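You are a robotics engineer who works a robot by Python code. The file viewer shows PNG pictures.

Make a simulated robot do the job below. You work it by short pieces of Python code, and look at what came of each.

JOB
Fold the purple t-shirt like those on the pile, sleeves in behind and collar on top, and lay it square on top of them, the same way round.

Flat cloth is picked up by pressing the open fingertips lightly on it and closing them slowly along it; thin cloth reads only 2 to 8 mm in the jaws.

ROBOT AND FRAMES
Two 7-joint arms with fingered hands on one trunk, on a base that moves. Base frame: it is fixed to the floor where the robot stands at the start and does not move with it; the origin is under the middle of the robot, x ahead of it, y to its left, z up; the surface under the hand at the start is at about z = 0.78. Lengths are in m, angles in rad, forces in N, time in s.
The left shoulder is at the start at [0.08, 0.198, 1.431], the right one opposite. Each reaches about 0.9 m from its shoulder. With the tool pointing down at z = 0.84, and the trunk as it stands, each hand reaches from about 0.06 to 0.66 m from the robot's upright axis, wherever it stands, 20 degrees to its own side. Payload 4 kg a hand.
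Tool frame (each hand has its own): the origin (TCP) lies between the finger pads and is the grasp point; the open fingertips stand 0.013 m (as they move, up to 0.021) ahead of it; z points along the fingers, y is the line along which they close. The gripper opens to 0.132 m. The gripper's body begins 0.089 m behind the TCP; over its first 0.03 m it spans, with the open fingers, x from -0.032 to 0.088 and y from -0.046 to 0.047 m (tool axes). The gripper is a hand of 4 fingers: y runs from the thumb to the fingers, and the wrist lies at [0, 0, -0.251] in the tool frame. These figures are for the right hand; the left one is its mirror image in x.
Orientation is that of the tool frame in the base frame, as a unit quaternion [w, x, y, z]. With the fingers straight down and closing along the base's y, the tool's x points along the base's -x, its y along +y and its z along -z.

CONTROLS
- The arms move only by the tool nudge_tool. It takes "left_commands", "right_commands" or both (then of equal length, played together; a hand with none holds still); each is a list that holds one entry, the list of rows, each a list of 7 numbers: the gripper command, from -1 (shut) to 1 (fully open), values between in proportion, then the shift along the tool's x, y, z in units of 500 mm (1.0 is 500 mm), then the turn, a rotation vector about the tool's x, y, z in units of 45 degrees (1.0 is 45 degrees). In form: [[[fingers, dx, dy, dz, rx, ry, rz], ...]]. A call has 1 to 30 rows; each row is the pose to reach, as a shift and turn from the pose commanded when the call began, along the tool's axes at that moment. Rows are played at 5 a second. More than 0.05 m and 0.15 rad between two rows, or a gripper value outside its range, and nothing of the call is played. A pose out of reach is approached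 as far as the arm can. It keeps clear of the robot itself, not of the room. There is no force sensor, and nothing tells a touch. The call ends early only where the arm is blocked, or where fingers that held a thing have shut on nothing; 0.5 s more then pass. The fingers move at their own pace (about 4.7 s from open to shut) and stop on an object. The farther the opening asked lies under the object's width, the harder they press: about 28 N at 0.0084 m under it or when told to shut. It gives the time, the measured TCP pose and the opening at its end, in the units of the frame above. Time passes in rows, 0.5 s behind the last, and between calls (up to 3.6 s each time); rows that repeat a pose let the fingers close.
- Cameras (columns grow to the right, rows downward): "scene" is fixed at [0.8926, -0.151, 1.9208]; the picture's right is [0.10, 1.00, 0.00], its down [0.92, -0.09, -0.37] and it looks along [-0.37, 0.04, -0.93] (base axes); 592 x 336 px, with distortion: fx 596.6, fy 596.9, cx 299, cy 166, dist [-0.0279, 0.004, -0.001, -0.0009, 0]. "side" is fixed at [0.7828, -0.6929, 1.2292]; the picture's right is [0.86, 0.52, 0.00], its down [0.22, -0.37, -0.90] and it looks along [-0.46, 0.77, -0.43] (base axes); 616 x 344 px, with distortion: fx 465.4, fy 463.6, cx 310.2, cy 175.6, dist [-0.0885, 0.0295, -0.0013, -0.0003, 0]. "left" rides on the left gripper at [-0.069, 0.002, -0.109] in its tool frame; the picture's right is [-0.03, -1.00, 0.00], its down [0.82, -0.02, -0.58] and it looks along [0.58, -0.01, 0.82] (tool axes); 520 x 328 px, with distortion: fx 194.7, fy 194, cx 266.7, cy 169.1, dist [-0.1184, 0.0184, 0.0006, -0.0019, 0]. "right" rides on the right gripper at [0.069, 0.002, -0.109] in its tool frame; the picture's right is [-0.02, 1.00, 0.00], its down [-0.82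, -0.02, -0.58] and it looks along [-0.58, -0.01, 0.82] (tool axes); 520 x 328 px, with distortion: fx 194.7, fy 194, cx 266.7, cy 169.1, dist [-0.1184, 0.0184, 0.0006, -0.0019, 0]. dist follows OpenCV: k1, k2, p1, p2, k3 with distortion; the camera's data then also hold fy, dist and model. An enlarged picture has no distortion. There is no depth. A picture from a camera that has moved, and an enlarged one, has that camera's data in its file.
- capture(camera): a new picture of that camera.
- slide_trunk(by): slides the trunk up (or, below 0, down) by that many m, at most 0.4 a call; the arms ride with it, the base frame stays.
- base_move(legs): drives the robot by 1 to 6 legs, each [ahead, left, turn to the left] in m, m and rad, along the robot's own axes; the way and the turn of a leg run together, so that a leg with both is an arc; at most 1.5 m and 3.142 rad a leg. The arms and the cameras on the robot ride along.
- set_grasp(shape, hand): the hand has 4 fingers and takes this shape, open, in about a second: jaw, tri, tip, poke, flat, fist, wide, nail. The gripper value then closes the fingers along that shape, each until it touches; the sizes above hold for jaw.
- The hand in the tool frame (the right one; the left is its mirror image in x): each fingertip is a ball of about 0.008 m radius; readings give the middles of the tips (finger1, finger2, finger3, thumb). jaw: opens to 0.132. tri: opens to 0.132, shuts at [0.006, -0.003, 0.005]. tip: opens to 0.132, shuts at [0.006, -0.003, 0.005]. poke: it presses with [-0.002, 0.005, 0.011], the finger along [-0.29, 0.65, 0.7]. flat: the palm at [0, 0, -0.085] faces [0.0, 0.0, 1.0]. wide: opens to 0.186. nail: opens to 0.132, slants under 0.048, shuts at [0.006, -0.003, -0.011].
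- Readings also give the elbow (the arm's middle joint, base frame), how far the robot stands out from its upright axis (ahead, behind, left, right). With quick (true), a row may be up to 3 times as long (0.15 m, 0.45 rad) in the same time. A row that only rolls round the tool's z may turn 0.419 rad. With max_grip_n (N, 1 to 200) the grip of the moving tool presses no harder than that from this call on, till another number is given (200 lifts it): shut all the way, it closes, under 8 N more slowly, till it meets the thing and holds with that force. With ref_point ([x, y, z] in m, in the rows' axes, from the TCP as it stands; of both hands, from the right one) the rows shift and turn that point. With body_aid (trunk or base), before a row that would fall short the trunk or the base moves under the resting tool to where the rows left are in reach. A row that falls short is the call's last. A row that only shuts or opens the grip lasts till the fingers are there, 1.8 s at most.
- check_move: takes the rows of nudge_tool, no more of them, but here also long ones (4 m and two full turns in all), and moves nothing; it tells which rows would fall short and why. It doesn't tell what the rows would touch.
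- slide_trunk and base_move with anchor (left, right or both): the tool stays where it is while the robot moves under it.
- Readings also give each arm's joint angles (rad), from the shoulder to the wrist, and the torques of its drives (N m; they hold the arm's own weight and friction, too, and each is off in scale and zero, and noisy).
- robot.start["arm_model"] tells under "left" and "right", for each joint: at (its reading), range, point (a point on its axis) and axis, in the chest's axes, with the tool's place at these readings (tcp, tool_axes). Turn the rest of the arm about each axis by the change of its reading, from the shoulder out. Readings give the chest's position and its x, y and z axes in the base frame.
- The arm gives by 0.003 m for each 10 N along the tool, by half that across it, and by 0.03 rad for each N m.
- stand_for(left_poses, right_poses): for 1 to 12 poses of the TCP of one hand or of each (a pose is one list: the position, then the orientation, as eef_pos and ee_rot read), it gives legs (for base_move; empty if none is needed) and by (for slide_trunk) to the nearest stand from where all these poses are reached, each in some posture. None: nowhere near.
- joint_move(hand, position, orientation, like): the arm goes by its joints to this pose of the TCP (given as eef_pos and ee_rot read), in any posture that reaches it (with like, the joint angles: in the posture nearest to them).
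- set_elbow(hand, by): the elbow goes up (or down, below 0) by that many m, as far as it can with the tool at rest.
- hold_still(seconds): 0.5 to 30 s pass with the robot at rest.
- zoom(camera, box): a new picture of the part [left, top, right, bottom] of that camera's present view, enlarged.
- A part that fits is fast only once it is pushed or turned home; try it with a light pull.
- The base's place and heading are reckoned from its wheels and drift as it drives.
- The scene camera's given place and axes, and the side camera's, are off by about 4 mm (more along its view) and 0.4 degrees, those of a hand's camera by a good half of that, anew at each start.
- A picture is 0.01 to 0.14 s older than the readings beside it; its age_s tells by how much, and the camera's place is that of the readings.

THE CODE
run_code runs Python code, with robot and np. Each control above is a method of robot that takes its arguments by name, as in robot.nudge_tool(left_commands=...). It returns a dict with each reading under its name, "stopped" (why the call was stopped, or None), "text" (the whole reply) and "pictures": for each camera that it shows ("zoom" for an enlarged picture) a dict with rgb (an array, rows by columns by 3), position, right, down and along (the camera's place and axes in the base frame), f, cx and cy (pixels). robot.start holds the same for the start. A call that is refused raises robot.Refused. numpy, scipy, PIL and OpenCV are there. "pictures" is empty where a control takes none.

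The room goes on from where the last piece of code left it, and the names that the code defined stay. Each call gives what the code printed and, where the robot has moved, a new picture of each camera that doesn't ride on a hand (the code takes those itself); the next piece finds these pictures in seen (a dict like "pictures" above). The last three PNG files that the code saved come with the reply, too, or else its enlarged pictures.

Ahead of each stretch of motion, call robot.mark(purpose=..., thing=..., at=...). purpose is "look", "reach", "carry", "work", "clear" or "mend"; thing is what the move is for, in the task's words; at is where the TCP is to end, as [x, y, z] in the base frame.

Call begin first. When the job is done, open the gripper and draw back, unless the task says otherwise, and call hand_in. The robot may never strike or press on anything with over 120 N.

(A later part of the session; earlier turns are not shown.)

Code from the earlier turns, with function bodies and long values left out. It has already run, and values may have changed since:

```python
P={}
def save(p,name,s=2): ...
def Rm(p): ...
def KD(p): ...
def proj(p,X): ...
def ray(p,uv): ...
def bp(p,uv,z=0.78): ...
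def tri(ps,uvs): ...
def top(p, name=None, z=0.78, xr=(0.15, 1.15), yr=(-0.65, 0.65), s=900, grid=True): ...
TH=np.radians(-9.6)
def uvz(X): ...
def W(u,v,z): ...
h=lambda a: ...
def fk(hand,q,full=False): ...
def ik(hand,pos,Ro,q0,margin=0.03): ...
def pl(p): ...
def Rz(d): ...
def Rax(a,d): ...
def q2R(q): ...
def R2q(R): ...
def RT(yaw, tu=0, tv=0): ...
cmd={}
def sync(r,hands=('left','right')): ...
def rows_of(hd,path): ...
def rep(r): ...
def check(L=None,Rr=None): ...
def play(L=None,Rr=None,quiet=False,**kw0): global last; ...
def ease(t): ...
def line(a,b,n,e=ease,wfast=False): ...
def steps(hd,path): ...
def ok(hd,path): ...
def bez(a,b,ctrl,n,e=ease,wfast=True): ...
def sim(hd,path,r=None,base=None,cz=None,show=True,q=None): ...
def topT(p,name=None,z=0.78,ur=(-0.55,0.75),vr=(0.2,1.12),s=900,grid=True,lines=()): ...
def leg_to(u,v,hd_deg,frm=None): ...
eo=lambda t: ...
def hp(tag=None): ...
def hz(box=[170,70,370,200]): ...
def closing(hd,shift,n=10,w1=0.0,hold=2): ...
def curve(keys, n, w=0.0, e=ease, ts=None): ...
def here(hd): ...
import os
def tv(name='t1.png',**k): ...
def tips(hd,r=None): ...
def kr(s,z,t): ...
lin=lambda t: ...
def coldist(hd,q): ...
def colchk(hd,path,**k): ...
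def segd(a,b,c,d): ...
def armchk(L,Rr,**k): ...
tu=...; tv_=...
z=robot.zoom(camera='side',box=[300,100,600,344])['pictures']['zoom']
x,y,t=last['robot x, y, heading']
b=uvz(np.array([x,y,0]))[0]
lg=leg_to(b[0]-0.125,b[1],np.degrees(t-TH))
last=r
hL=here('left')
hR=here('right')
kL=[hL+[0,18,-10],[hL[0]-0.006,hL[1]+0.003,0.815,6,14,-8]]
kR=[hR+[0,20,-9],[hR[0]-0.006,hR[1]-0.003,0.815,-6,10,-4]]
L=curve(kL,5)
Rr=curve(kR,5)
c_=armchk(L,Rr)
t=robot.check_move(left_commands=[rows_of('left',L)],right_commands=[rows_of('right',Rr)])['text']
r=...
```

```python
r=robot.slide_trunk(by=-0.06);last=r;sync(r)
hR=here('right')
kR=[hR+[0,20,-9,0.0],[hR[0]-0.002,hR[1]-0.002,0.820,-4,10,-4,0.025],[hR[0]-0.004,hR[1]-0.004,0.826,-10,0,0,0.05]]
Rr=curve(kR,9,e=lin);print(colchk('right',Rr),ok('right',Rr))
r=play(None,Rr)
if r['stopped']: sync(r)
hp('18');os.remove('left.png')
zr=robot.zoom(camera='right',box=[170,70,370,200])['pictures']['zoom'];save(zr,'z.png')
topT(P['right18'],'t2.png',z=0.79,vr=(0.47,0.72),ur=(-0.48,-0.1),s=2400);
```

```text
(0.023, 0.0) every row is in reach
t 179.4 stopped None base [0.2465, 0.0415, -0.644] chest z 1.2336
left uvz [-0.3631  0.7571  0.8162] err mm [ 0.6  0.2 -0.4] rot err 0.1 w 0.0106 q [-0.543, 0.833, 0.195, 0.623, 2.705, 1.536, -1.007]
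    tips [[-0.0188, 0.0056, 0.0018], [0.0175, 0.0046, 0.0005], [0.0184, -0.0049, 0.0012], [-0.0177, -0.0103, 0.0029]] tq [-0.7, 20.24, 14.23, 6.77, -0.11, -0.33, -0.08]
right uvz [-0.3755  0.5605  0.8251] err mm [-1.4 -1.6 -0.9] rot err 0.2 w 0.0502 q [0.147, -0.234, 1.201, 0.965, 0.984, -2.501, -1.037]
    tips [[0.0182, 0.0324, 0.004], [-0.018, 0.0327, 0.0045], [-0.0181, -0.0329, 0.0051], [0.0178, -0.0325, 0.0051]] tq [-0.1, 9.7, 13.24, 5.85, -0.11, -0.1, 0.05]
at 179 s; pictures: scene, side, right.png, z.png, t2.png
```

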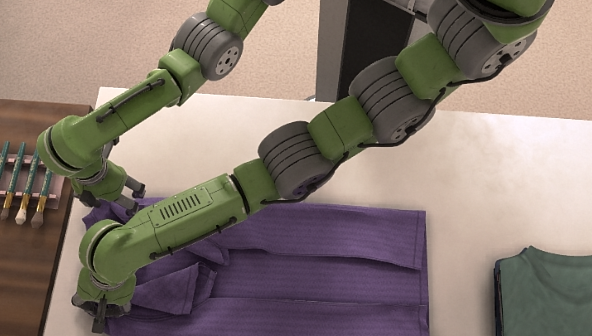

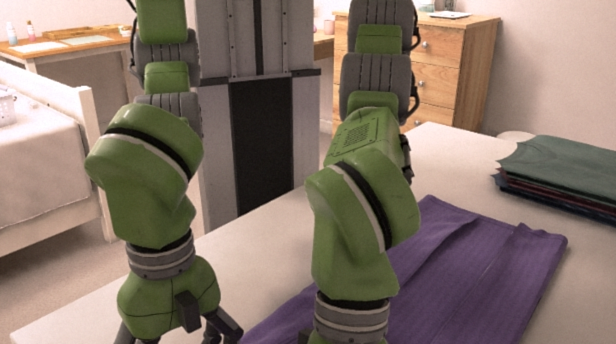

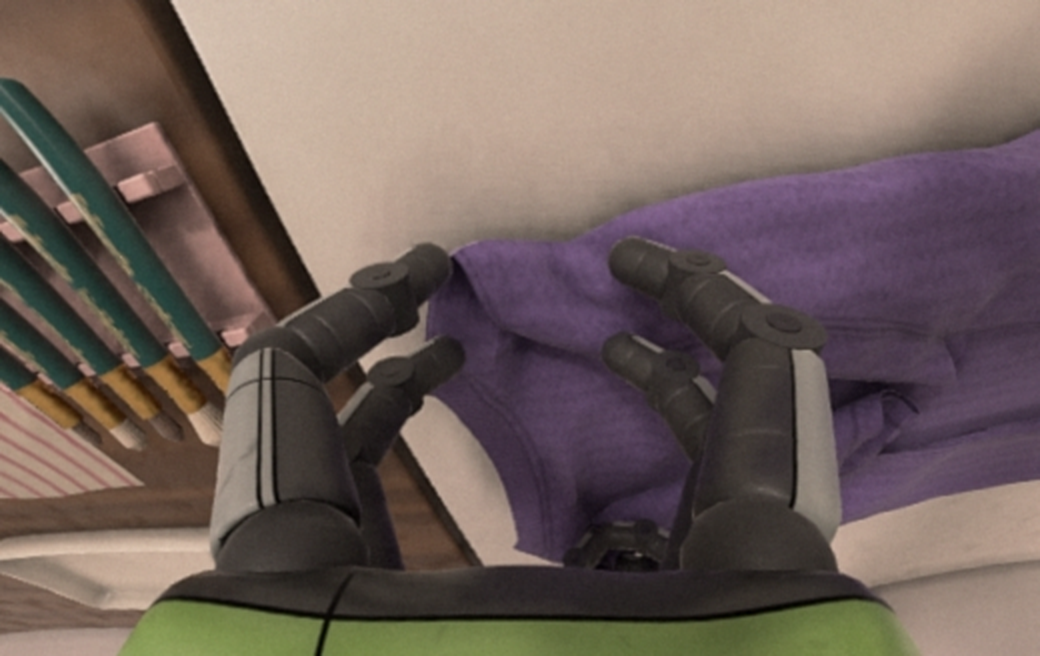

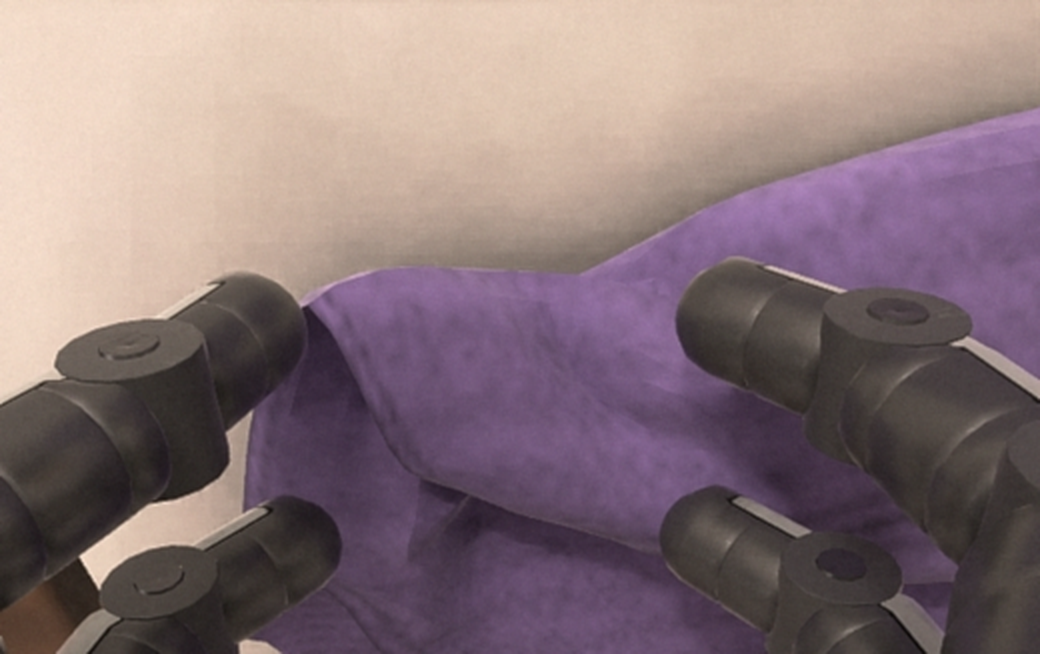

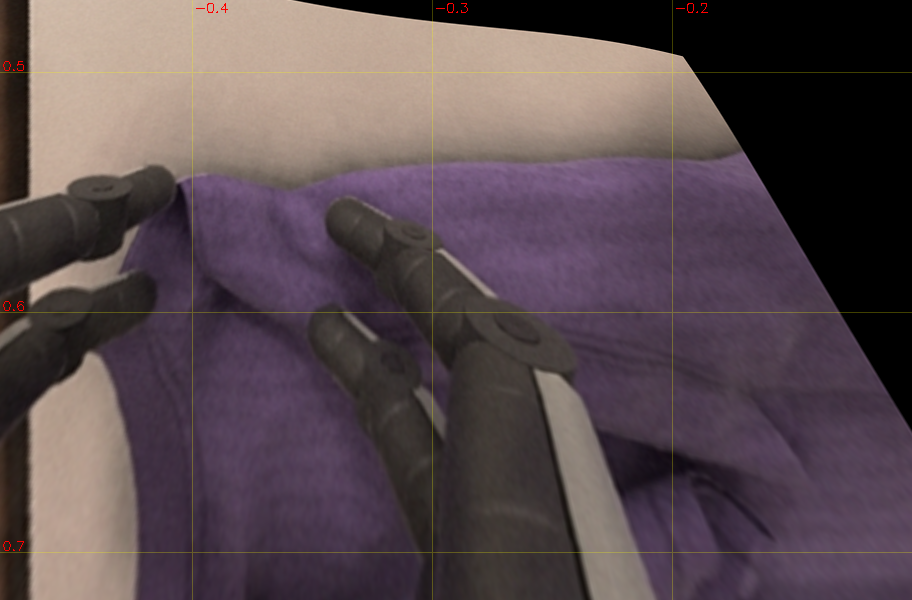

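```python
robot.mark(purpose='mend',thing='near shoulder of the purple t-shirt, deeper pinch',at=W(-0.377,0.576,0.795).round(3).tolist())
gR=(W(-0.377,0.576,0.795),RT(-10,-3,0),0.05)
Rr=line(cmd['right'],gR,5,e=eo,wfast=True)
p,R,w=gR;Rr+=[(p+W(0.985,0.174,0)*0.015*i/12-np.array([0,0,0.001*i/12]),R,0.05*(1-i/12)) for i in range(1,13)];Rr+=[Rr[-1]]
print(colchk('right',Rr),ok('right',Rr))
r=play(None,Rr)
if r['stopped']: sync(r)
hz([150,50,390,210])
```

```text
(0.056, 0.0) every row is in reach
t 183.5 stopped None base [0.2465, 0.0415, -0.644] chest z 1.2336
left uvz [-0.363   0.7569  0.8161] err mm [ 0.5  0.3 -0.5] rot err 0.1 w 0.0106 q [-0.543, 0.833, 0.195, 0.623, 2.705, 1.534, -1.007]
    tips [[-0.0188, 0.0056, 0.0018], [0.0175, 0.0046, 0.0005], [0.0184, -0.0049, 0.0012], [-0.0177, -0.0103, 0.0029]] tq [-0.71, 20.58, 14.1, 6.65, -0.1, -0.29, -0.13]
right uvz [-0.3649  0.5782  0.7955] err mm [-0.8 -2.6  1.5] rot err 0.4 w 0.0152 q [0.127, -0.162, 1.094, 0.925, 0.951, -2.398, -1.082]
    tips [[0.0179, 0.0067, 0.0009], [-0.0181, 0.0088, 0.0017], [-0.0172, -0.01, 0.002], [0.0175, -0.01, 0.0016]] tq [-0.86, 8.76, 10.55, 4.44, 0.11, -0.01, 0.01]
at 184 s; pictures: scene, side, hz.png
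```

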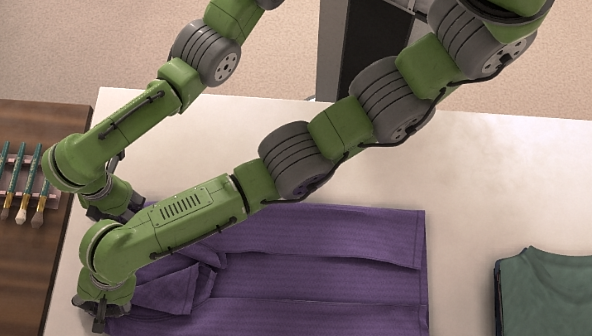

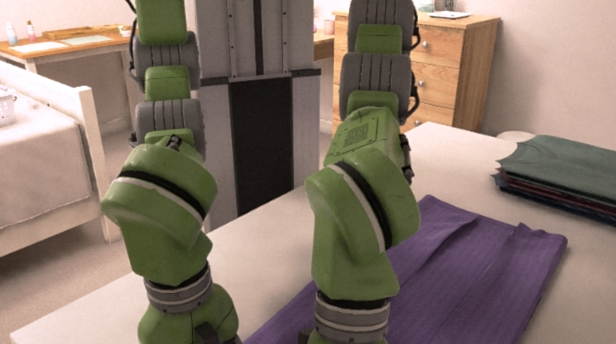

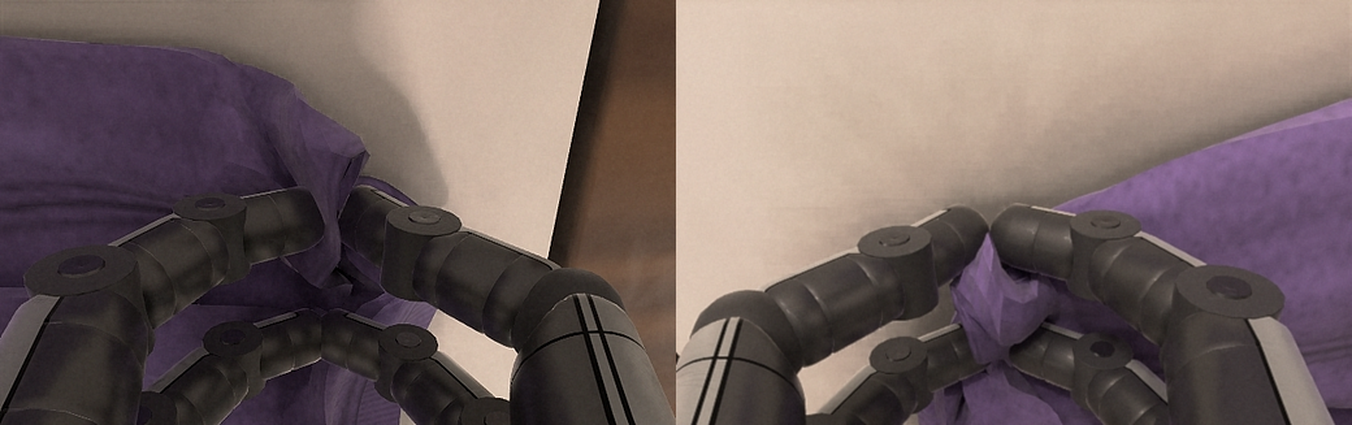

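```python
robot.mark(purpose='work',thing='fold the purple t-shirt in half, collar end over the hem',at=W(0.207,0.575,0.825).round(3).tolist())
hL=here('left');hR=here('right')
kL=[hL+[0,18,-10],[-0.345,0.759,0.858,0,18,-8],[-0.305,0.762,0.889,0,18,-6],[-0.258,0.764,0.897,0,18,-5]]
kR=[hR+[-10,-3,0],[-0.345,0.577,0.855,-6,6,-3],[-0.307,0.574,0.889,-2,15,-6],[-0.262,0.572,0.897,0,21,-8]]
L=curve(kL,10);Rr=curve(kR,10)
c_=armchk(L,Rr);t=robot.check_move(left_commands=[rows_of('left',L)],right_commands=[rows_of('right',Rr)])['text'];print(c_,t.split('\n')[0],steps('left',L),steps('right',Rr))
if t.startswith('every') and c_['colR']>0.012 and c_['arm']>0.13:
    r=play(L,Rr)
    if r['stopped']: sync(r)
    else:
        x,y,t=last['robot x, y, heading'];b=uvz(np.array([x,y,0]))[0];print(b)
        lg=leg_to(b[0]+0.345,b[1],np.degrees(t-TH));print(lg)
        r=robot.base_move(legs=[lg]);last=r;sync(r);rep(r)
    hp('19');z=robot.zoom(camera='side',box=[300,130,600,344])['pictures']['zoom'];save(z,'z2.png')
```

```text
{'arm': 0.155, 'colL': 0.131, 'colR': 0.023, 'err': 0.0, 'qL': array([-0.39,  0.43,  0.65,  0.94,  2.54,  2.13, -1.4 ]), 'qR': array([-0.35, -0.58,  1.31,  1.43,  0.63, -2.52, -0.88])} every row is in reach (np.float64(0.0197), 0.014) (np.float64(0.0203), 0.071)
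t 186.6 stopped None base [0.2465, 0.0415, -0.644] chest z 1.2328
left uvz [-0.2586  0.7648  0.8959] err mm [ 0.7 -0.7 -1.1] rot err 0.3 w 0.0106 q [-0.391, 0.44, 0.649, 0.934, 2.538, 2.14, -1.401]
    tips [[-0.0188, 0.0056, 0.0018], [0.0175, 0.0046, 0.0005], [0.0184, -0.0049, 0.0012], [-0.0177, -0.0103, 0.0029]] tq [-0.58, 17.45, 13.49, 6.11, 0.08, -0.28, -0.08]
right uvz [-0.2638  0.5707  0.8965] err mm [-1.6 -1.6 -0.5] rot err 0.1 w 0.0145 q [-0.34, -0.586, 1.304, 1.443, 0.634, -2.524, -0.874]
    tips [[0.0181, 0.0045, 0.0014], [-0.018, 0.0079, 0.0019], [-0.0179, -0.0093, 0.0036], [0.0175, -0.01, 0.0016]] tq [-0.57, 6.49, 12.25, 5.36, -0.38, -0.3, 0.02]
[0.082  0.2361 0.    ]
[-0.1582375386792009, 0.3065404117380697, 0.0]
t 189.6 stopped None base [0.3118, 0.3828, -0.64] chest z 1.2328
left uvz [0.0928 0.7692 0.8965] err mm [0. 0. 0.] rot err 0.0 w 0.0106 q [-0.391, 0.438, 0.651, 0.935, 2.536, 2.142, -1.403]
    tips [[-0.0188, 0.0056, 0.0018], [0.0175, 0.0046, 0.0005], [0.0184, -0.0049, 0.0012], [-0.0177, -0.0103, 0.0029]] tq [-0.47, 17.91, 13.52, 5.91, 0.06, -0.28, -0.07]
right uvz [0.0879 0.5758 0.8964] err mm [0. 0. 0.] rot err 0.0 w 0.0145 q [-0.342, -0.585, 1.304, 1.442, 0.634, -2.524, -0.874]
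    tips [[0.0181, 0.0045, 0.0014], [-0.018, 0.0079, 0.0019], [-0.0179, -0.0093, 0.0036], [0.0175, -0.01, 0.0016]] tq [-0.2, 6.66, 12.09, 5.25, -0.35, -0.29, 0.02]
at 190 s; pictures: scene, side, left.png, right.png, z2.png
```

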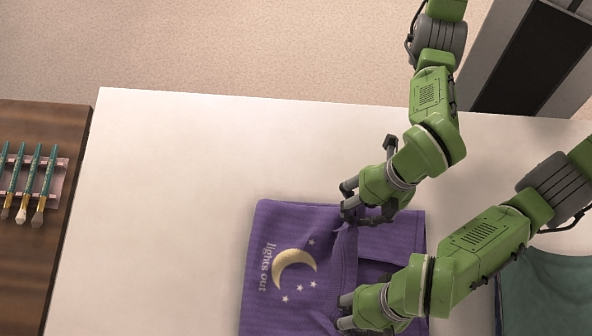

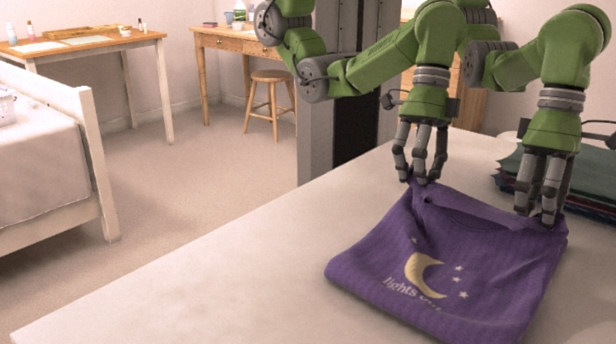

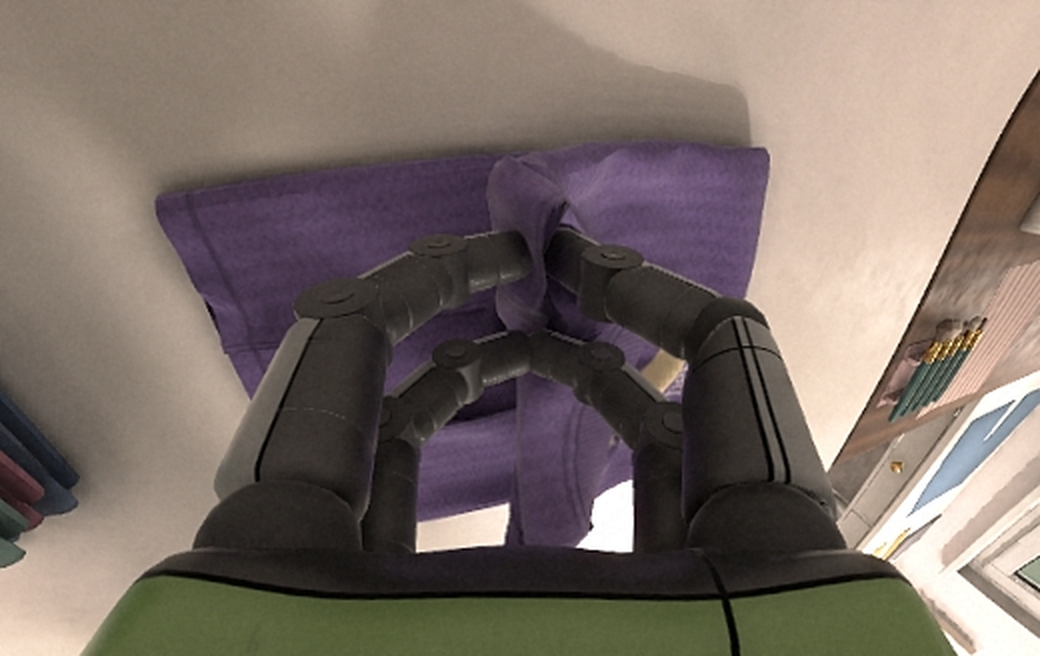

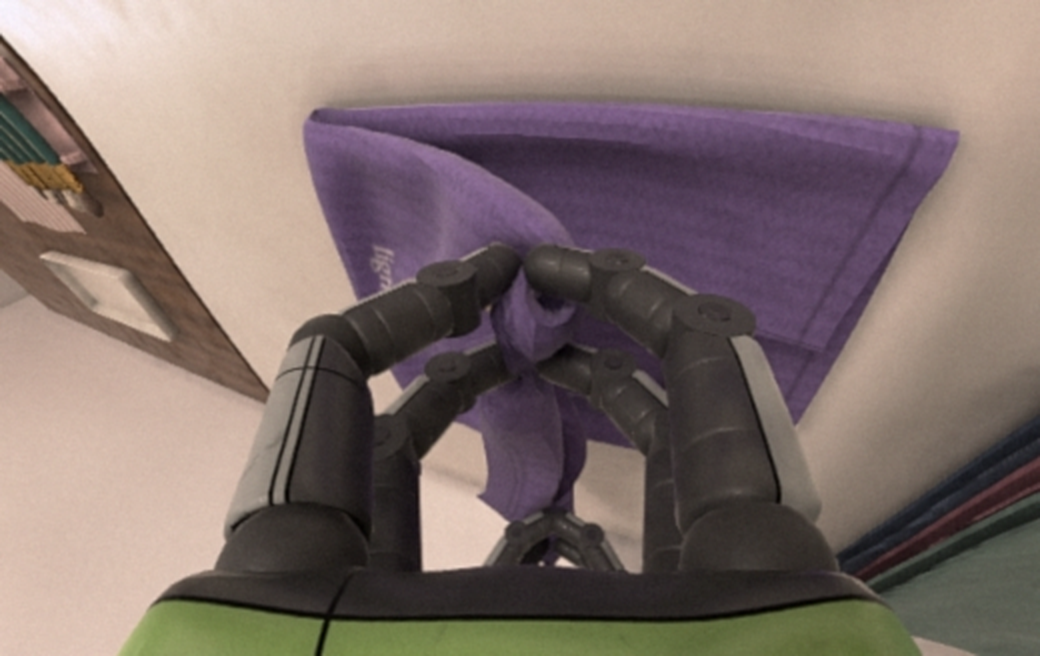

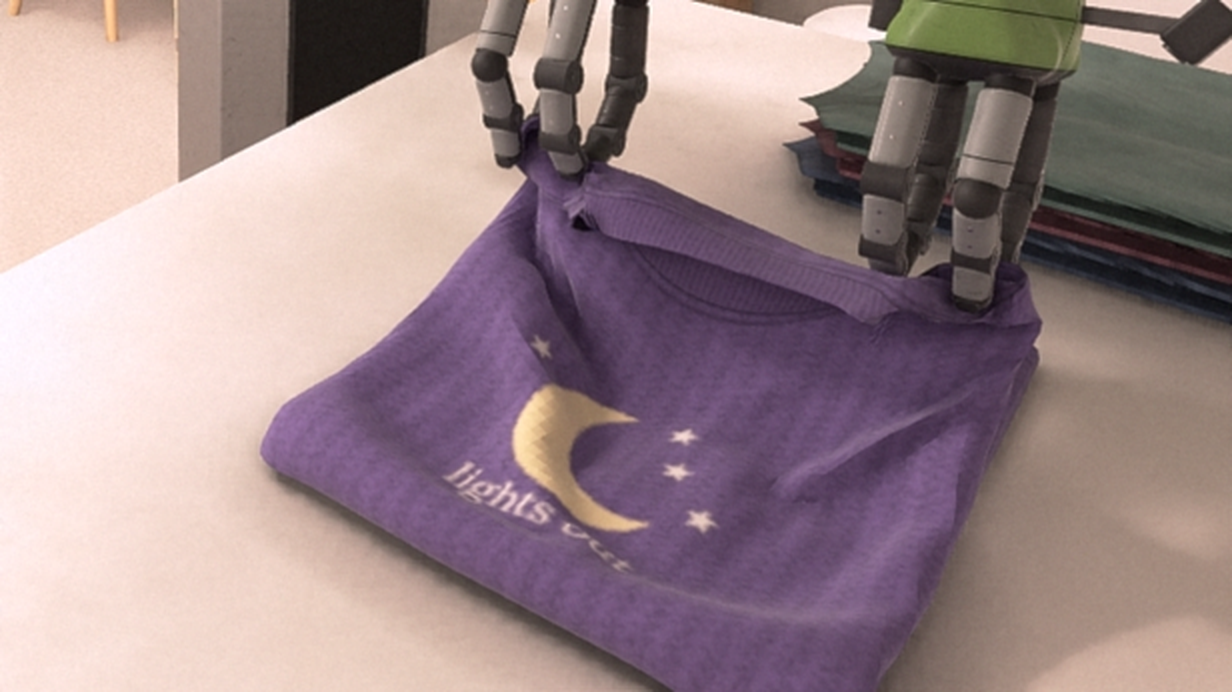

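```python
hn=uvz(bp(P['right19'],[h([958,131]),h([312,112])],0.786));hf=uvz(bp(P['left19'],[h([157,200]),h([768,150])],0.787));print('near',hn,'far',hf)
print('scene',uvz(bp(seen['scene'],[[425.5,210.5],[258,199.5]],0.786)))
vc=(hn[0,1]+hf[0,1])/2;print('centre',vc)
hL=here('left');hR=here('right')
uL=hf[0,0]-0.035;uR=hn[0,0]-0.038
kL=[hL+[0,18,-5],[(hL[0]+uL)/2+0.004,(hL[1]+vc+0.098)/2,0.868,-3,21,-4],[uL,vc+0.098,0.826,-6,24,-3]]
kR=[hR+[0,21,-8],[(hR[0]+uR)/2+0.004,(hR[1]+vc-0.096)/2,0.868,3,23,-9],[uR,vc-0.096,0.826,6,24,-10]]
L=curve(kL,10);Rr=curve(kR,10)
c_=armchk(L,Rr);t=robot.check_move(left_commands=[rows_of('left',L)],right_commands=[rows_of('right',Rr)])['text'];print(kL[-1],kR[-1],c_,t.split('\n')[0],steps('left',L),steps('right',Rr))
if t.startswith('every') and c_['colR']>0.012 and c_['arm']>0.125 and c_['colL']>0.015:
    r=play(L,Rr)
    if r['stopped']: sync(r)
    hp('20');z=robot.zoom(camera='side',box=[300,130,600,344])['pictures']['zoom'];save(z,'z2.png')
```

```text
near [[ 0.2327  0.5277  0.786 ]
 [-0.1058  0.5349  0.786 ]] far [[ 0.2438  0.8021  0.787 ]
 [-0.114   0.8182  0.787 ]]
scene [[ 0.2268  0.531   0.786 ]
 [-0.1082  0.5309  0.786 ]]
centre 0.6649
[np.float64(0.20879999999999999), np.float64(0.7629), 0.826, -6, 24, -3] [np.float64(0.19469999999999998), np.float64(0.5689000000000001), 0.826, 6, 24, -10] {'arm': 0.154, 'colL': 0.076, 'colR': 0.072, 'err': 0.0, 'qL': array([-0.17,  0.  ,  0.72,  1.27,  2.74,  2.08, -1.65]), 'qR': array([-0.72, -0.63,  1.14,  1.46,  0.41, -2.36, -0.71])} every row is in reach (np.float64(0.0167), 0.018) (np.float64(0.0158), 0.015)
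t 192.5 stopped None base [0.3118, 0.3827, -0.64] chest z 1.2328
left uvz [0.2089 0.7631 0.8263] err mm [0.2 0.1 0.3] rot err 0.1 w 0.0106 q [-0.173, -0.002, 0.728, 1.272, 2.737, 2.077, -1.648]
    tips [[-0.0188, 0.0056, 0.0018], [0.0175, 0.0046, 0.0005], [0.0184, -0.0049, 0.0012], [-0.0183, -0.0102, 0.0028]] tq [-1.07, 12.94, 12.76, 5.87, 0.02, -0.12, -0.08]
right uvz [0.1946 0.5693 0.8259] err mm [ 0.4 -0.2 -0.1] rot err 0.3 w 0.0145 q [-0.719, -0.639, 1.15, 1.452, 0.41, -2.349, -0.717]
    tips [[0.0181, 0.0045, 0.0014], [-0.018, 0.0079, 0.0019], [-0.0179, -0.0093, 0.0036], [0.0175, -0.01, 0.0016]] tq [-0.35, 5.36, 11.32, 5.51, -0.35, -0.26, -0.01]
at 193 s; pictures: scene, side, left.png, right.png, z2.png
```

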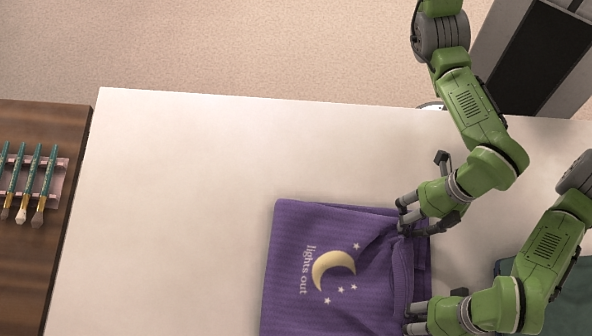

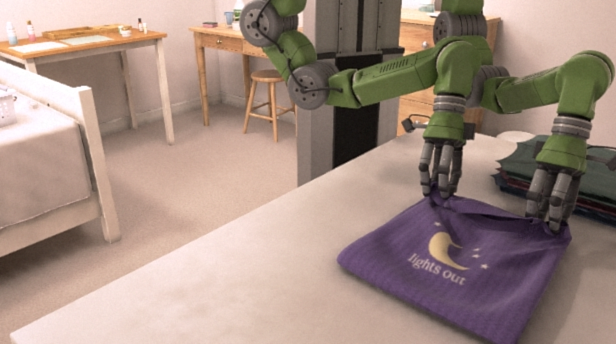

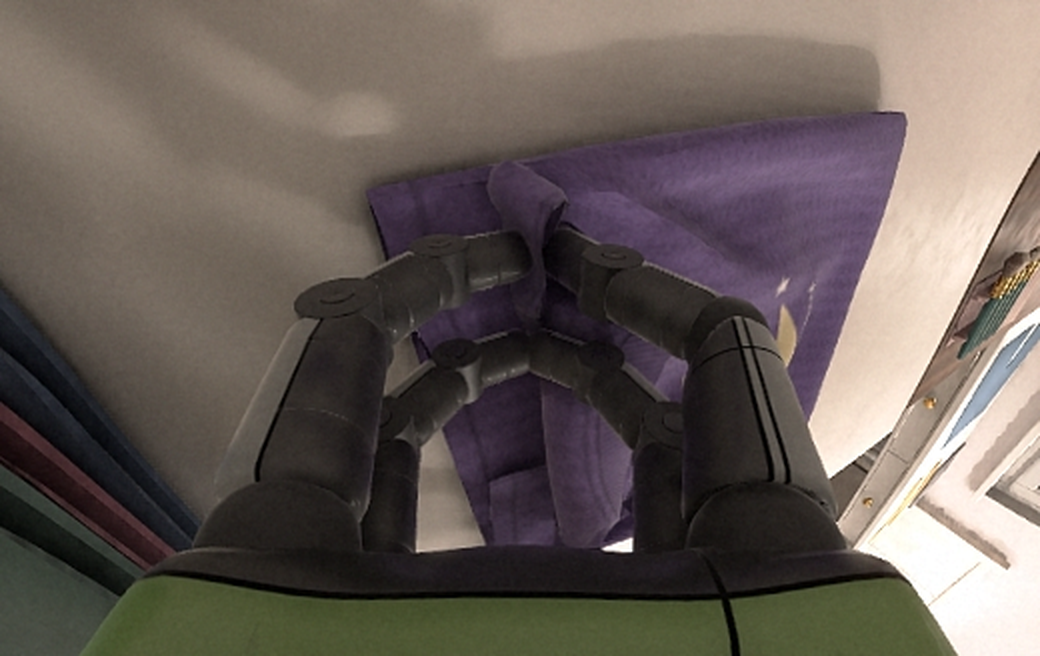

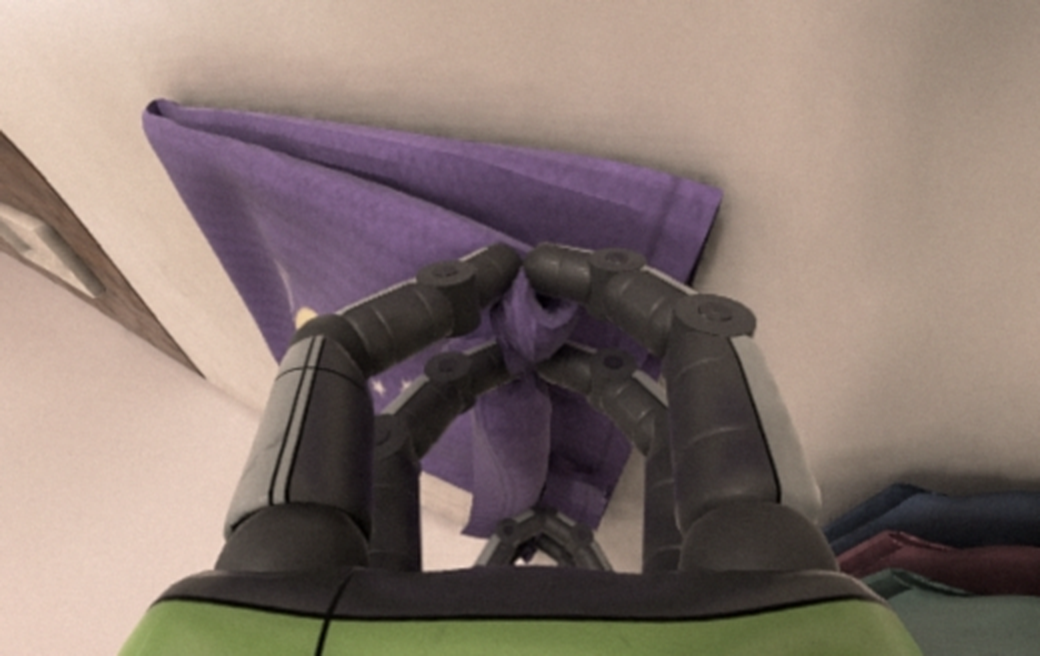

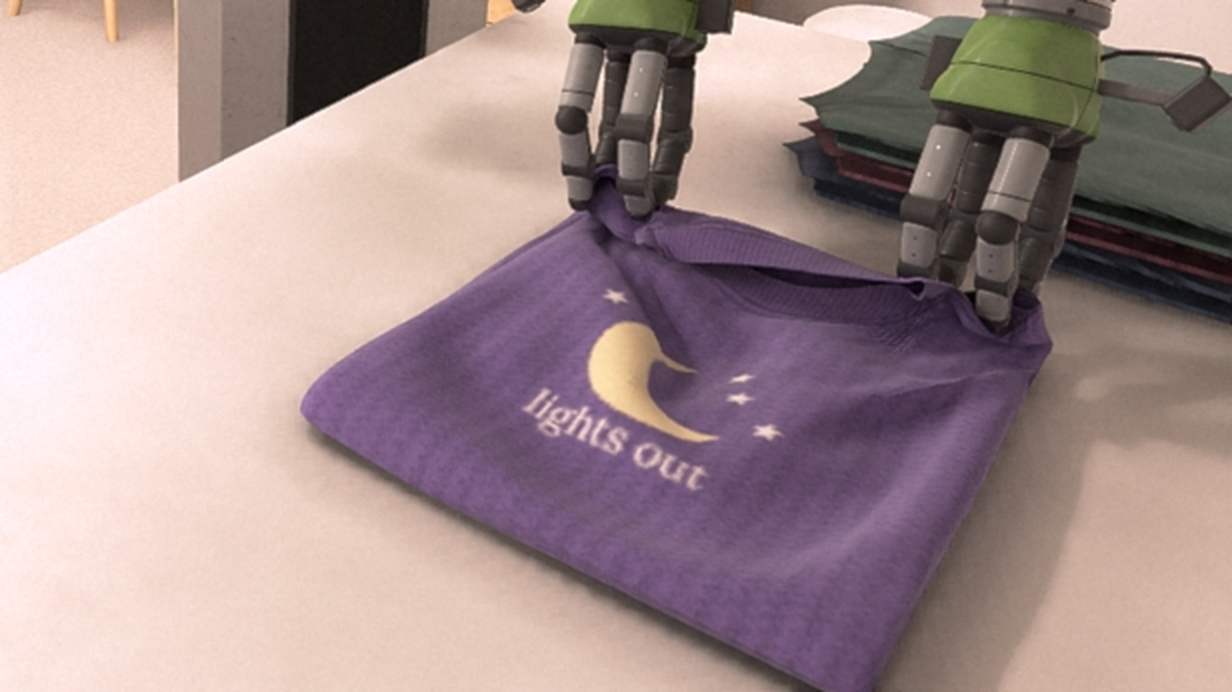

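```python
tv(z=0.8,ur=(-0.15,0.45),vr=(0.45,0.82),s=1900)
zs=robot.zoom(camera='scene',box=[340,190,460,336])['pictures']['zoom'];save(zs,'z.png')
print('near',uvz(bp(P['right20'],[h([722,190]),h([155,101])],0.787)),'far',uvz(bp(P['left20'],[h([367,190]),h([905,114])],0.789)))
print(tips('right'),tips('left'))
```

```text
near [[ 0.2392  0.5283  0.787 ]
 [-0.0751  0.5322  0.787 ]] far [[ 0.2484  0.8072  0.789 ]
 [-0.0851  0.8147  0.789 ]]
[[0.1957 0.5515 0.8205]
 [0.2034 0.5868 0.8232]
 [0.1871 0.5882 0.8288]
 [0.1825 0.5531 0.8264]] [[0.2117 0.7824 0.8242]
 [0.2143 0.7462 0.8224]
 [0.2055 0.7443 0.8254]
 [0.1969 0.7802 0.8295]]
at 193 s; pictures: t1.png, z.png
```

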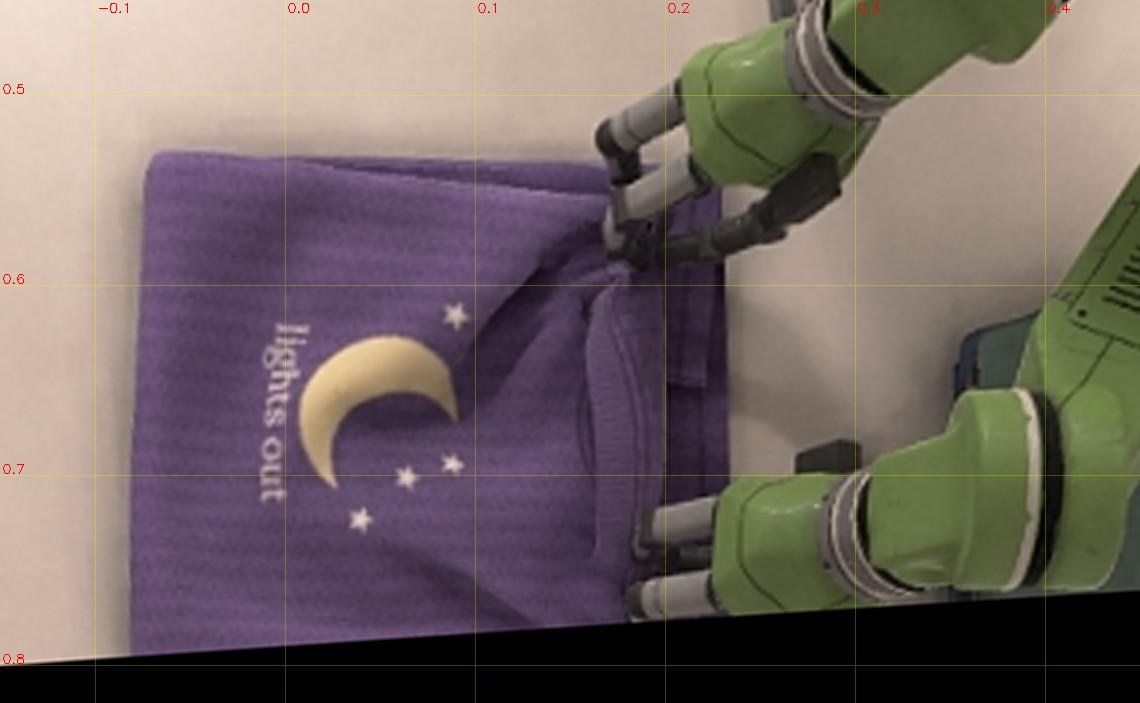

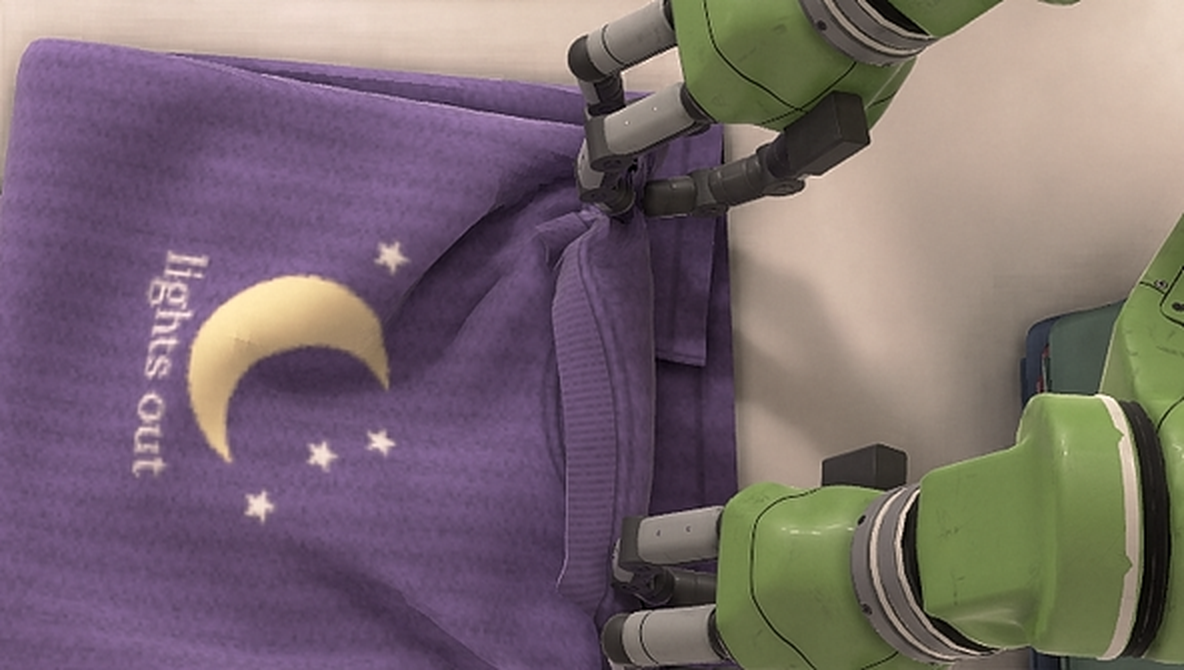

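```python
robot.mark(purpose='clear',thing='shoulders of the purple t-shirt',at=W(0.21,0.558,0.83).round(3).tolist())
hL=here('left');hR=here('right')
kL=[hL+[-6,24,-3,0],[hL[0]+0.001,hL[1]+0.002,0.825,-6,23,-2,0],[hL[0]+0.010,hL[1]+0.002,0.828,-4,16,-1,0.018],[hL[0]+0.012,hL[1]+0.001,0.833,-2,9,0,0.036]]
kR=[hR+[6,24,-10,0],[hR[0]+0.003,hR[1]-0.013,0.825,6,23,-9,0],[hR[0]+0.012,hR[1]-0.013,0.828,4,16,-6,0.022],[hR[0]+0.014,hR[1]-0.012,0.833,2,9,-3,0.040]]
L=curve(kL,9,e=lin);Rr=curve(kR,9,e=lin)
c_=armchk(L,Rr);t=robot.check_move(left_commands=[rows_of('left',L)],right_commands=[rows_of('right',Rr)])['text'];print(c_,t.split('\n')[0])
r=play(L,Rr)
if r['stopped']: sync(r)
hz([150,50,390,230]);tv(z=0.8,ur=(-0.15,0.45),vr=(0.45,0.82),s=1900)
zd=robot.zoom(camera='side',box=[400,170,600,280])['pictures']['zoom'];save(zd,'z2.png')
print(tips('right'),tips('left'))
```

```text
{'arm': 0.157, 'colL': 0.078, 'colR': 0.11, 'err': 0.0, 'qL': array([-0.24,  0.13,  0.81,  1.02,  2.38,  2.36, -1.73]), 'qR': array([-0.56, -0.69,  1.36,  1.31,  0.82, -2.5 , -0.6 ])} every row is in reach
t 195.0 stopped None base [0.3118, 0.3827, -0.64] chest z 1.2328
left uvz [0.2206 0.7641 0.8337] err mm [ 0.2 -0.2  0.7] rot err 0.2 w 0.0353 q [-0.239, 0.126, 0.819, 1.028, 2.379, 2.372, -1.735]
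    tips [[-0.0178, 0.0255, 0.0046], [0.0184, 0.0264, 0.005], [0.0184, -0.0248, 0.0045], [-0.0186, -0.0266, 0.005]] tq [-1.11, 13.42, 13.31, 6.12, -0.06, 0.03, -0.07]
right uvz [0.2088 0.5571 0.8331] err mm [0.2 0.1 0.1] rot err 0.3 w 0.0399 q [-0.565, -0.696, 1.361, 1.312, 0.81, -2.505, -0.593]
    tips [[0.0181, 0.0279, 0.0051], [-0.0181, 0.0275, 0.0051], [-0.0179, -0.0285, 0.005], [0.0182, -0.0282, 0.0053]] tq [-0.98, 5.26, 12.44, 5.69, -0.24, -0.29, 0.09]
[[0.2349 0.5385 0.8227]
 [0.2358 0.5747 0.8245]
 [0.1805 0.576  0.8336]
 [0.1795 0.5399 0.8315]] [[0.2444 0.7828 0.8252]
 [0.2465 0.7466 0.8245]
 [0.1961 0.7448 0.8331]
 [0.1929 0.7818 0.8331]]
at 195 s; pictures: scene, side, hz.png, t1.png, z2.png
```

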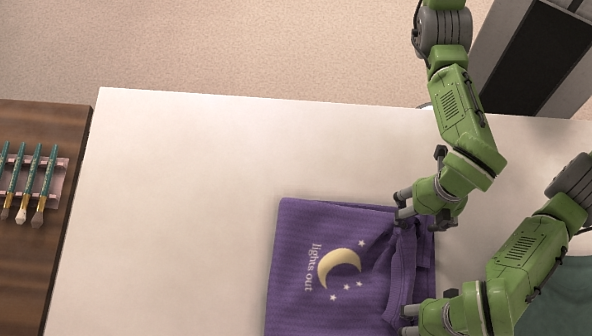

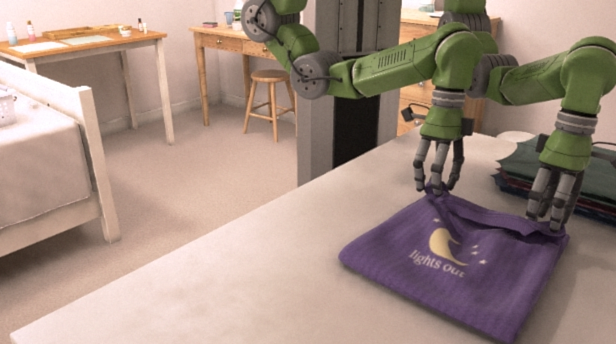

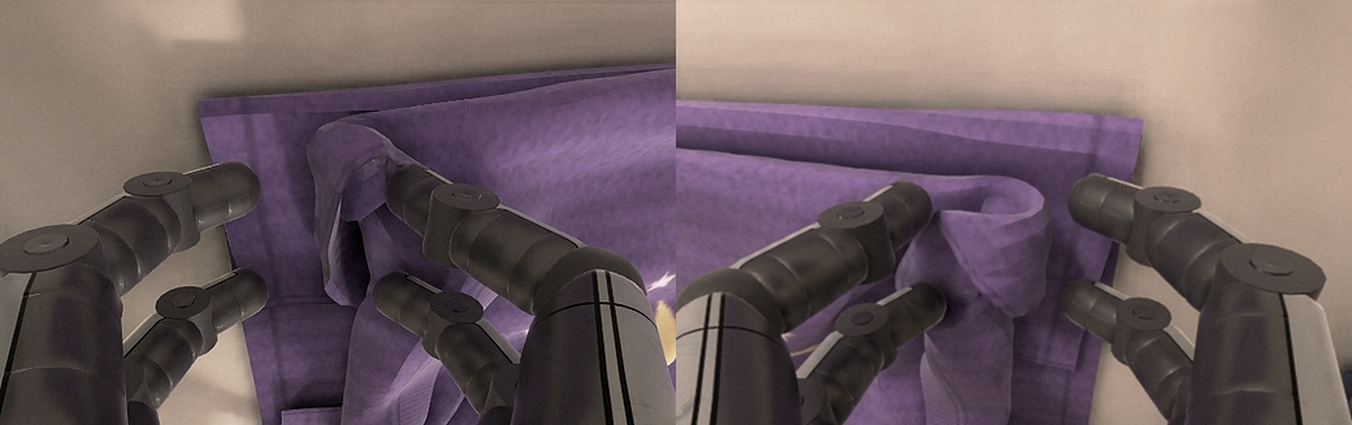

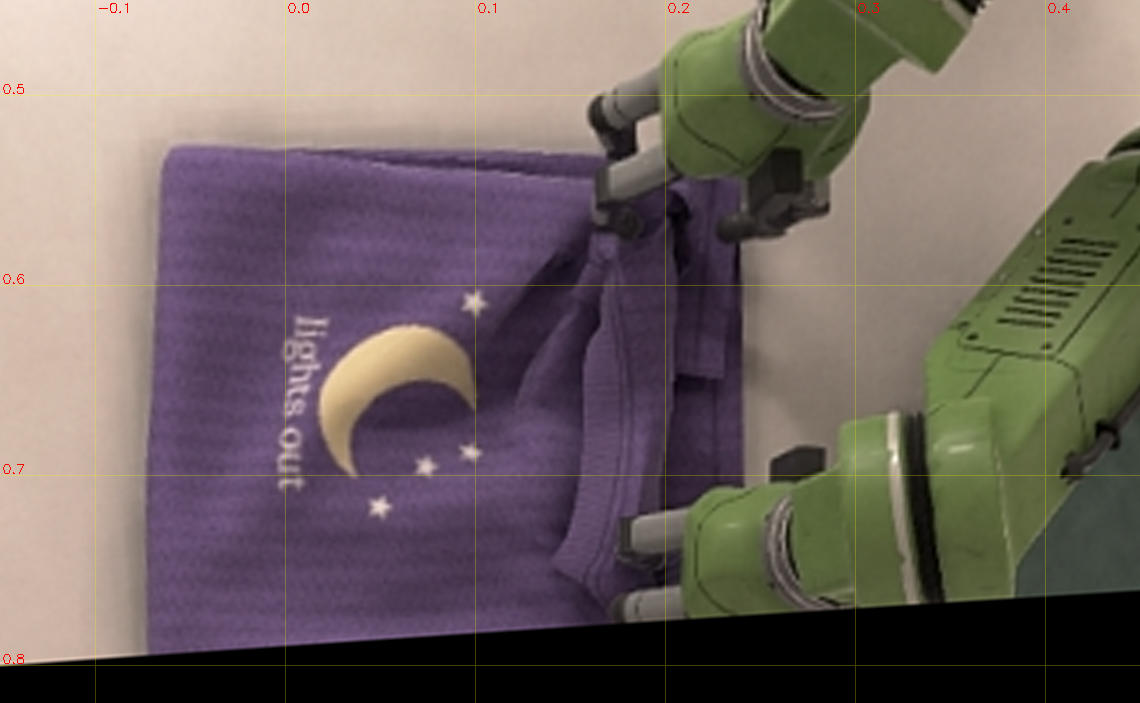

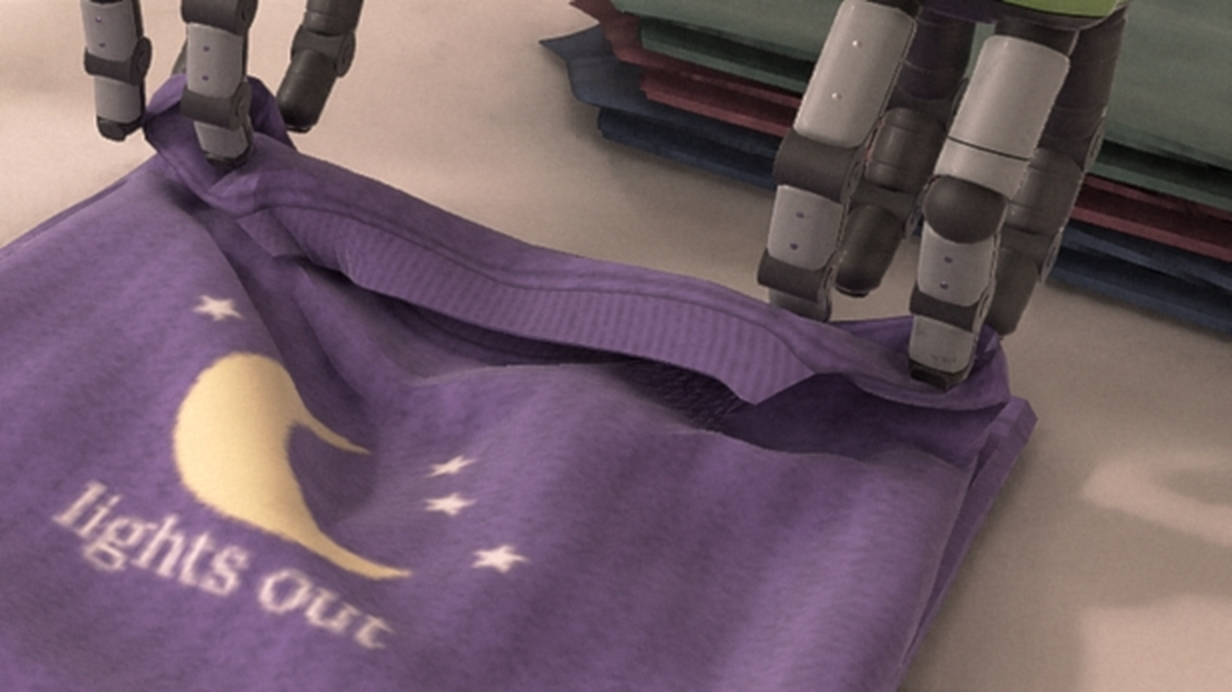

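```python
S=robot.capture(camera='scene')['pictures']['scene']
def fromtop(px,py,z=0.8,u0=-0.15,v0=0.45,s=1900): return proj(S,W(u0+px/s,v0+py/s,z))[0]
# offsets of the two fixed cameras against the fingertips
tl=tips('left');tr=tips('right')
print('side pred',(proj(zd,[W(*tr[3]),W(*tr[2]),W(*tl[3])])*2).round(0))
print('scene pred top px',[((uvz(bp(S,proj(S,W(*t)),0.8))[0,:2]-[-0.15,0.45])*1900).round(0) for t in (tr[1],tr[2])])
for nm,a,b in [('star1',(476,302),(217,307)),('star2',(471,452),(452,465)),('star3',(426,466),(448,503)),('star4',(379,507),(497,558)),('far tip',(553,566),(757,403)),('near tip',(573,305),(272,252)),('moon tip',(476,410),(370,451))]:
    X,e=tri([S,zd],[fromtop(*a),h(b)]);print(nm,uvz(X),e)
```

```text
side pred [[132. 111.]
 [238. 137.]
 [955. 350.]]
scene pred top px [array([743., 223.]), array([638., 220.])]
star1 [[0.098  0.6134 0.8233]] [array([-0.2, -0.9]), array([2.9, 1.3])]
star2 [[0.0974 0.6866 0.8019]] [array([-0.1, -0.9]), array([3.1, 1.4])]
star3 [[0.0735 0.6948 0.8058]] [array([-0.1, -0.9]), array([3. , 1.4])]
star4 [[0.0486 0.7172 0.8124]] [array([-0.1, -1. ]), array([3.6, 1.6])]
far tip [[0.1371 0.75   0.8291]] [array([-0.1, -1.2]), array([4. , 1.6])]
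near tip [[0.1482 0.6102 0.817 ]] [array([-0.5, -2.5]), array([7.8, 3.2])]
moon tip [[0.1007 0.6628 0.7943]] [array([-0.2, -1. ]), array([3.2, 1.4])]
at 195 s; pictures: none, as the robot has not moved
```

```python
robot.mark(purpose='work',thing='turn the collar of the purple t-shirt forward and flat',at=W(0.285,0.585,0.85).round(3).tolist())
def kk(u,z,v,w=0.06): return [u+0.0365,v,z+0.0115,0,-10,0,w]
hL=here('left');hR=here('right')
kR=[hR+[2,9,-3,0.04],[0.193,0.572,0.856,0,-2,-1,0.055],kk(0.136,0.842,0.586),kk(0.138,0.823,0.587),kk(0.172,0.818,0.585),kk(0.208,0.824,0.583),kk(0.243,0.823,0.582),kk(0.262,0.838,0.582)]
kL=[hL+[-2,9,0,0.036],[0.192,0.760,0.856,0,-2,0,0.055],kk(0.122,0.844,0.757),kk(0.126,0.821,0.757),kk(0.168,0.817,0.757),kk(0.208,0.824,0.757),kk(0.245,0.823,0.757),kk(0.264,0.838,0.757)]
L=curve(kL,24,e=lin);Rr=curve(kR,24,e=lin)
c_=armchk(L,Rr);t=robot.check_move(left_commands=[rows_of('left',L)],right_commands=[rows_of('right',Rr)])['text'];print(c_,t.split('\n')[0],steps('left',L),steps('right',Rr))
if t.startswith('every') and c_['colR']>0.012 and c_['arm']>0.118 and c_['colL']>0.015:
    r=play(L,Rr)
    if r['stopped']: sync(r)
    hp('21');tv(z=0.8,ur=(-0.15,0.45),vr=(0.45,0.82),s=1900);os.remove('left.png');os.remove('right.png');hz([120,40,420,260])
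    zd=robot.zoom(camera='side',box=[330,150,600,320])['pictures']['zoom'];save(zd,'z2.png')
```

```text
{'arm': 0.114, 'colL': 0.073, 'colR': 0.048, 'err': 0.0, 'qL': array([-0.26,  0.01,  1.19,  0.69,  1.88,  2.66, -2.01]), 'qR': array([-0.57, -0.59,  1.51,  1.03,  1.16, -2.48, -0.44])} every row is in reach (np.float64(0.0154), 0.063) (np.float64(0.0127), 0.065)
at 195 s; pictures: scene, side
```

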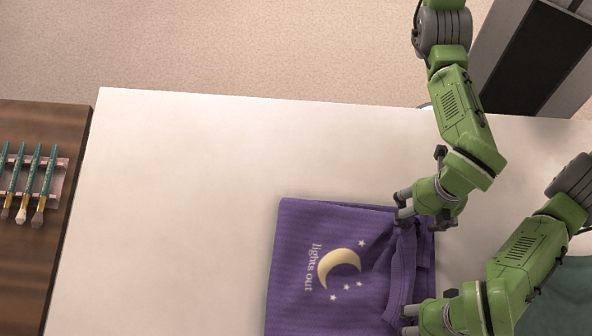

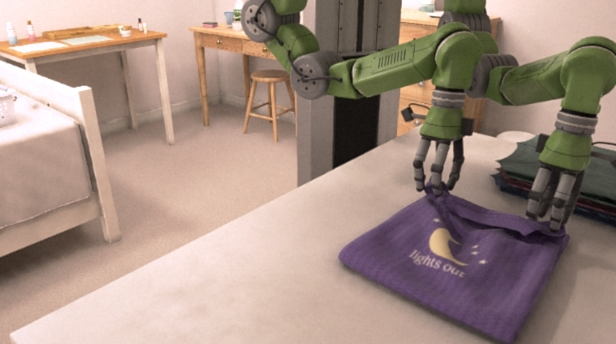

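```python
for k in kR[1:]: k[5]=-7
L=curve(kL,24,e=lin);Rr=curve(kR,24,e=lin)
c_=armchk(L,Rr);t=robot.check_move(left_commands=[rows_of('left',L)],right_commands=[rows_of('right',Rr)])['text'];print(c_,t.split('\n')[0],steps('left',L),steps('right',Rr))
if t.startswith('every') and c_['colR']>0.012 and c_['arm']>0.125 and c_['colL']>0.015:
    r=play(L,Rr)
    if r['stopped']: sync(r)
    hp('21');tv(z=0.8,ur=(-0.15,0.45),vr=(0.45,0.82),s=1900);os.remove('left.png');os.remove('right.png');hz([120,40,420,260])
    zd=robot.zoom(camera='side',box=[330,150,600,320])['pictures']['zoom'];save(zd,'z2.png')
```

```text
{'arm': 0.13, 'colL': 0.073, 'colR': 0.047, 'err': 0.0, 'qL': array([-0.26,  0.01,  1.19,  0.69,  1.88,  2.66, -2.01]), 'qR': array([-0.58, -0.67,  1.4 ,  1.26,  1.05, -2.36, -0.53])} every row is in reach (np.float64(0.0154), 0.063) (np.float64(0.0127), 0.071)
t 200.4 stopped None base [0.3118, 0.3827, -0.64] chest z 1.2354
left uvz [0.3012 0.757  0.8487] err mm [ 0.1  0.7 -0.8] rot err 0.2 w 0.0587 q [-0.255, -0.009, 1.21, 0.675, 1.916, 2.628, -1.974]
    tips [[-0.0181, 0.036, 0.0049], [0.017, 0.0383, 0.0053], [0.0184, -0.0368, 0.0046], [-0.0191, -0.0374, 0.0048]] tq [-0.76, 13.62, 13.86, 6.04, -0.34, -0.04, -0.12]
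right uvz [0.2987 0.5811 0.8493] err mm [-0.8  0.3 -0.2] rot err 0.2 w 0.0591 q [-0.583, -0.651, 1.365, 1.297, 1.056, -2.375, -0.515]
    tips [[0.0174, 0.039, 0.0049], [-0.0184, 0.0366, 0.0045], [-0.0177, -0.0374, 0.004], [0.0188, -0.0365, 0.0049]] tq [-0.23, 5.77, 12.87, 5.55, 0.2, -0.02, 0.12]
at 200 s; pictures: scene, side, t1.png, hz.png, z2.png
```

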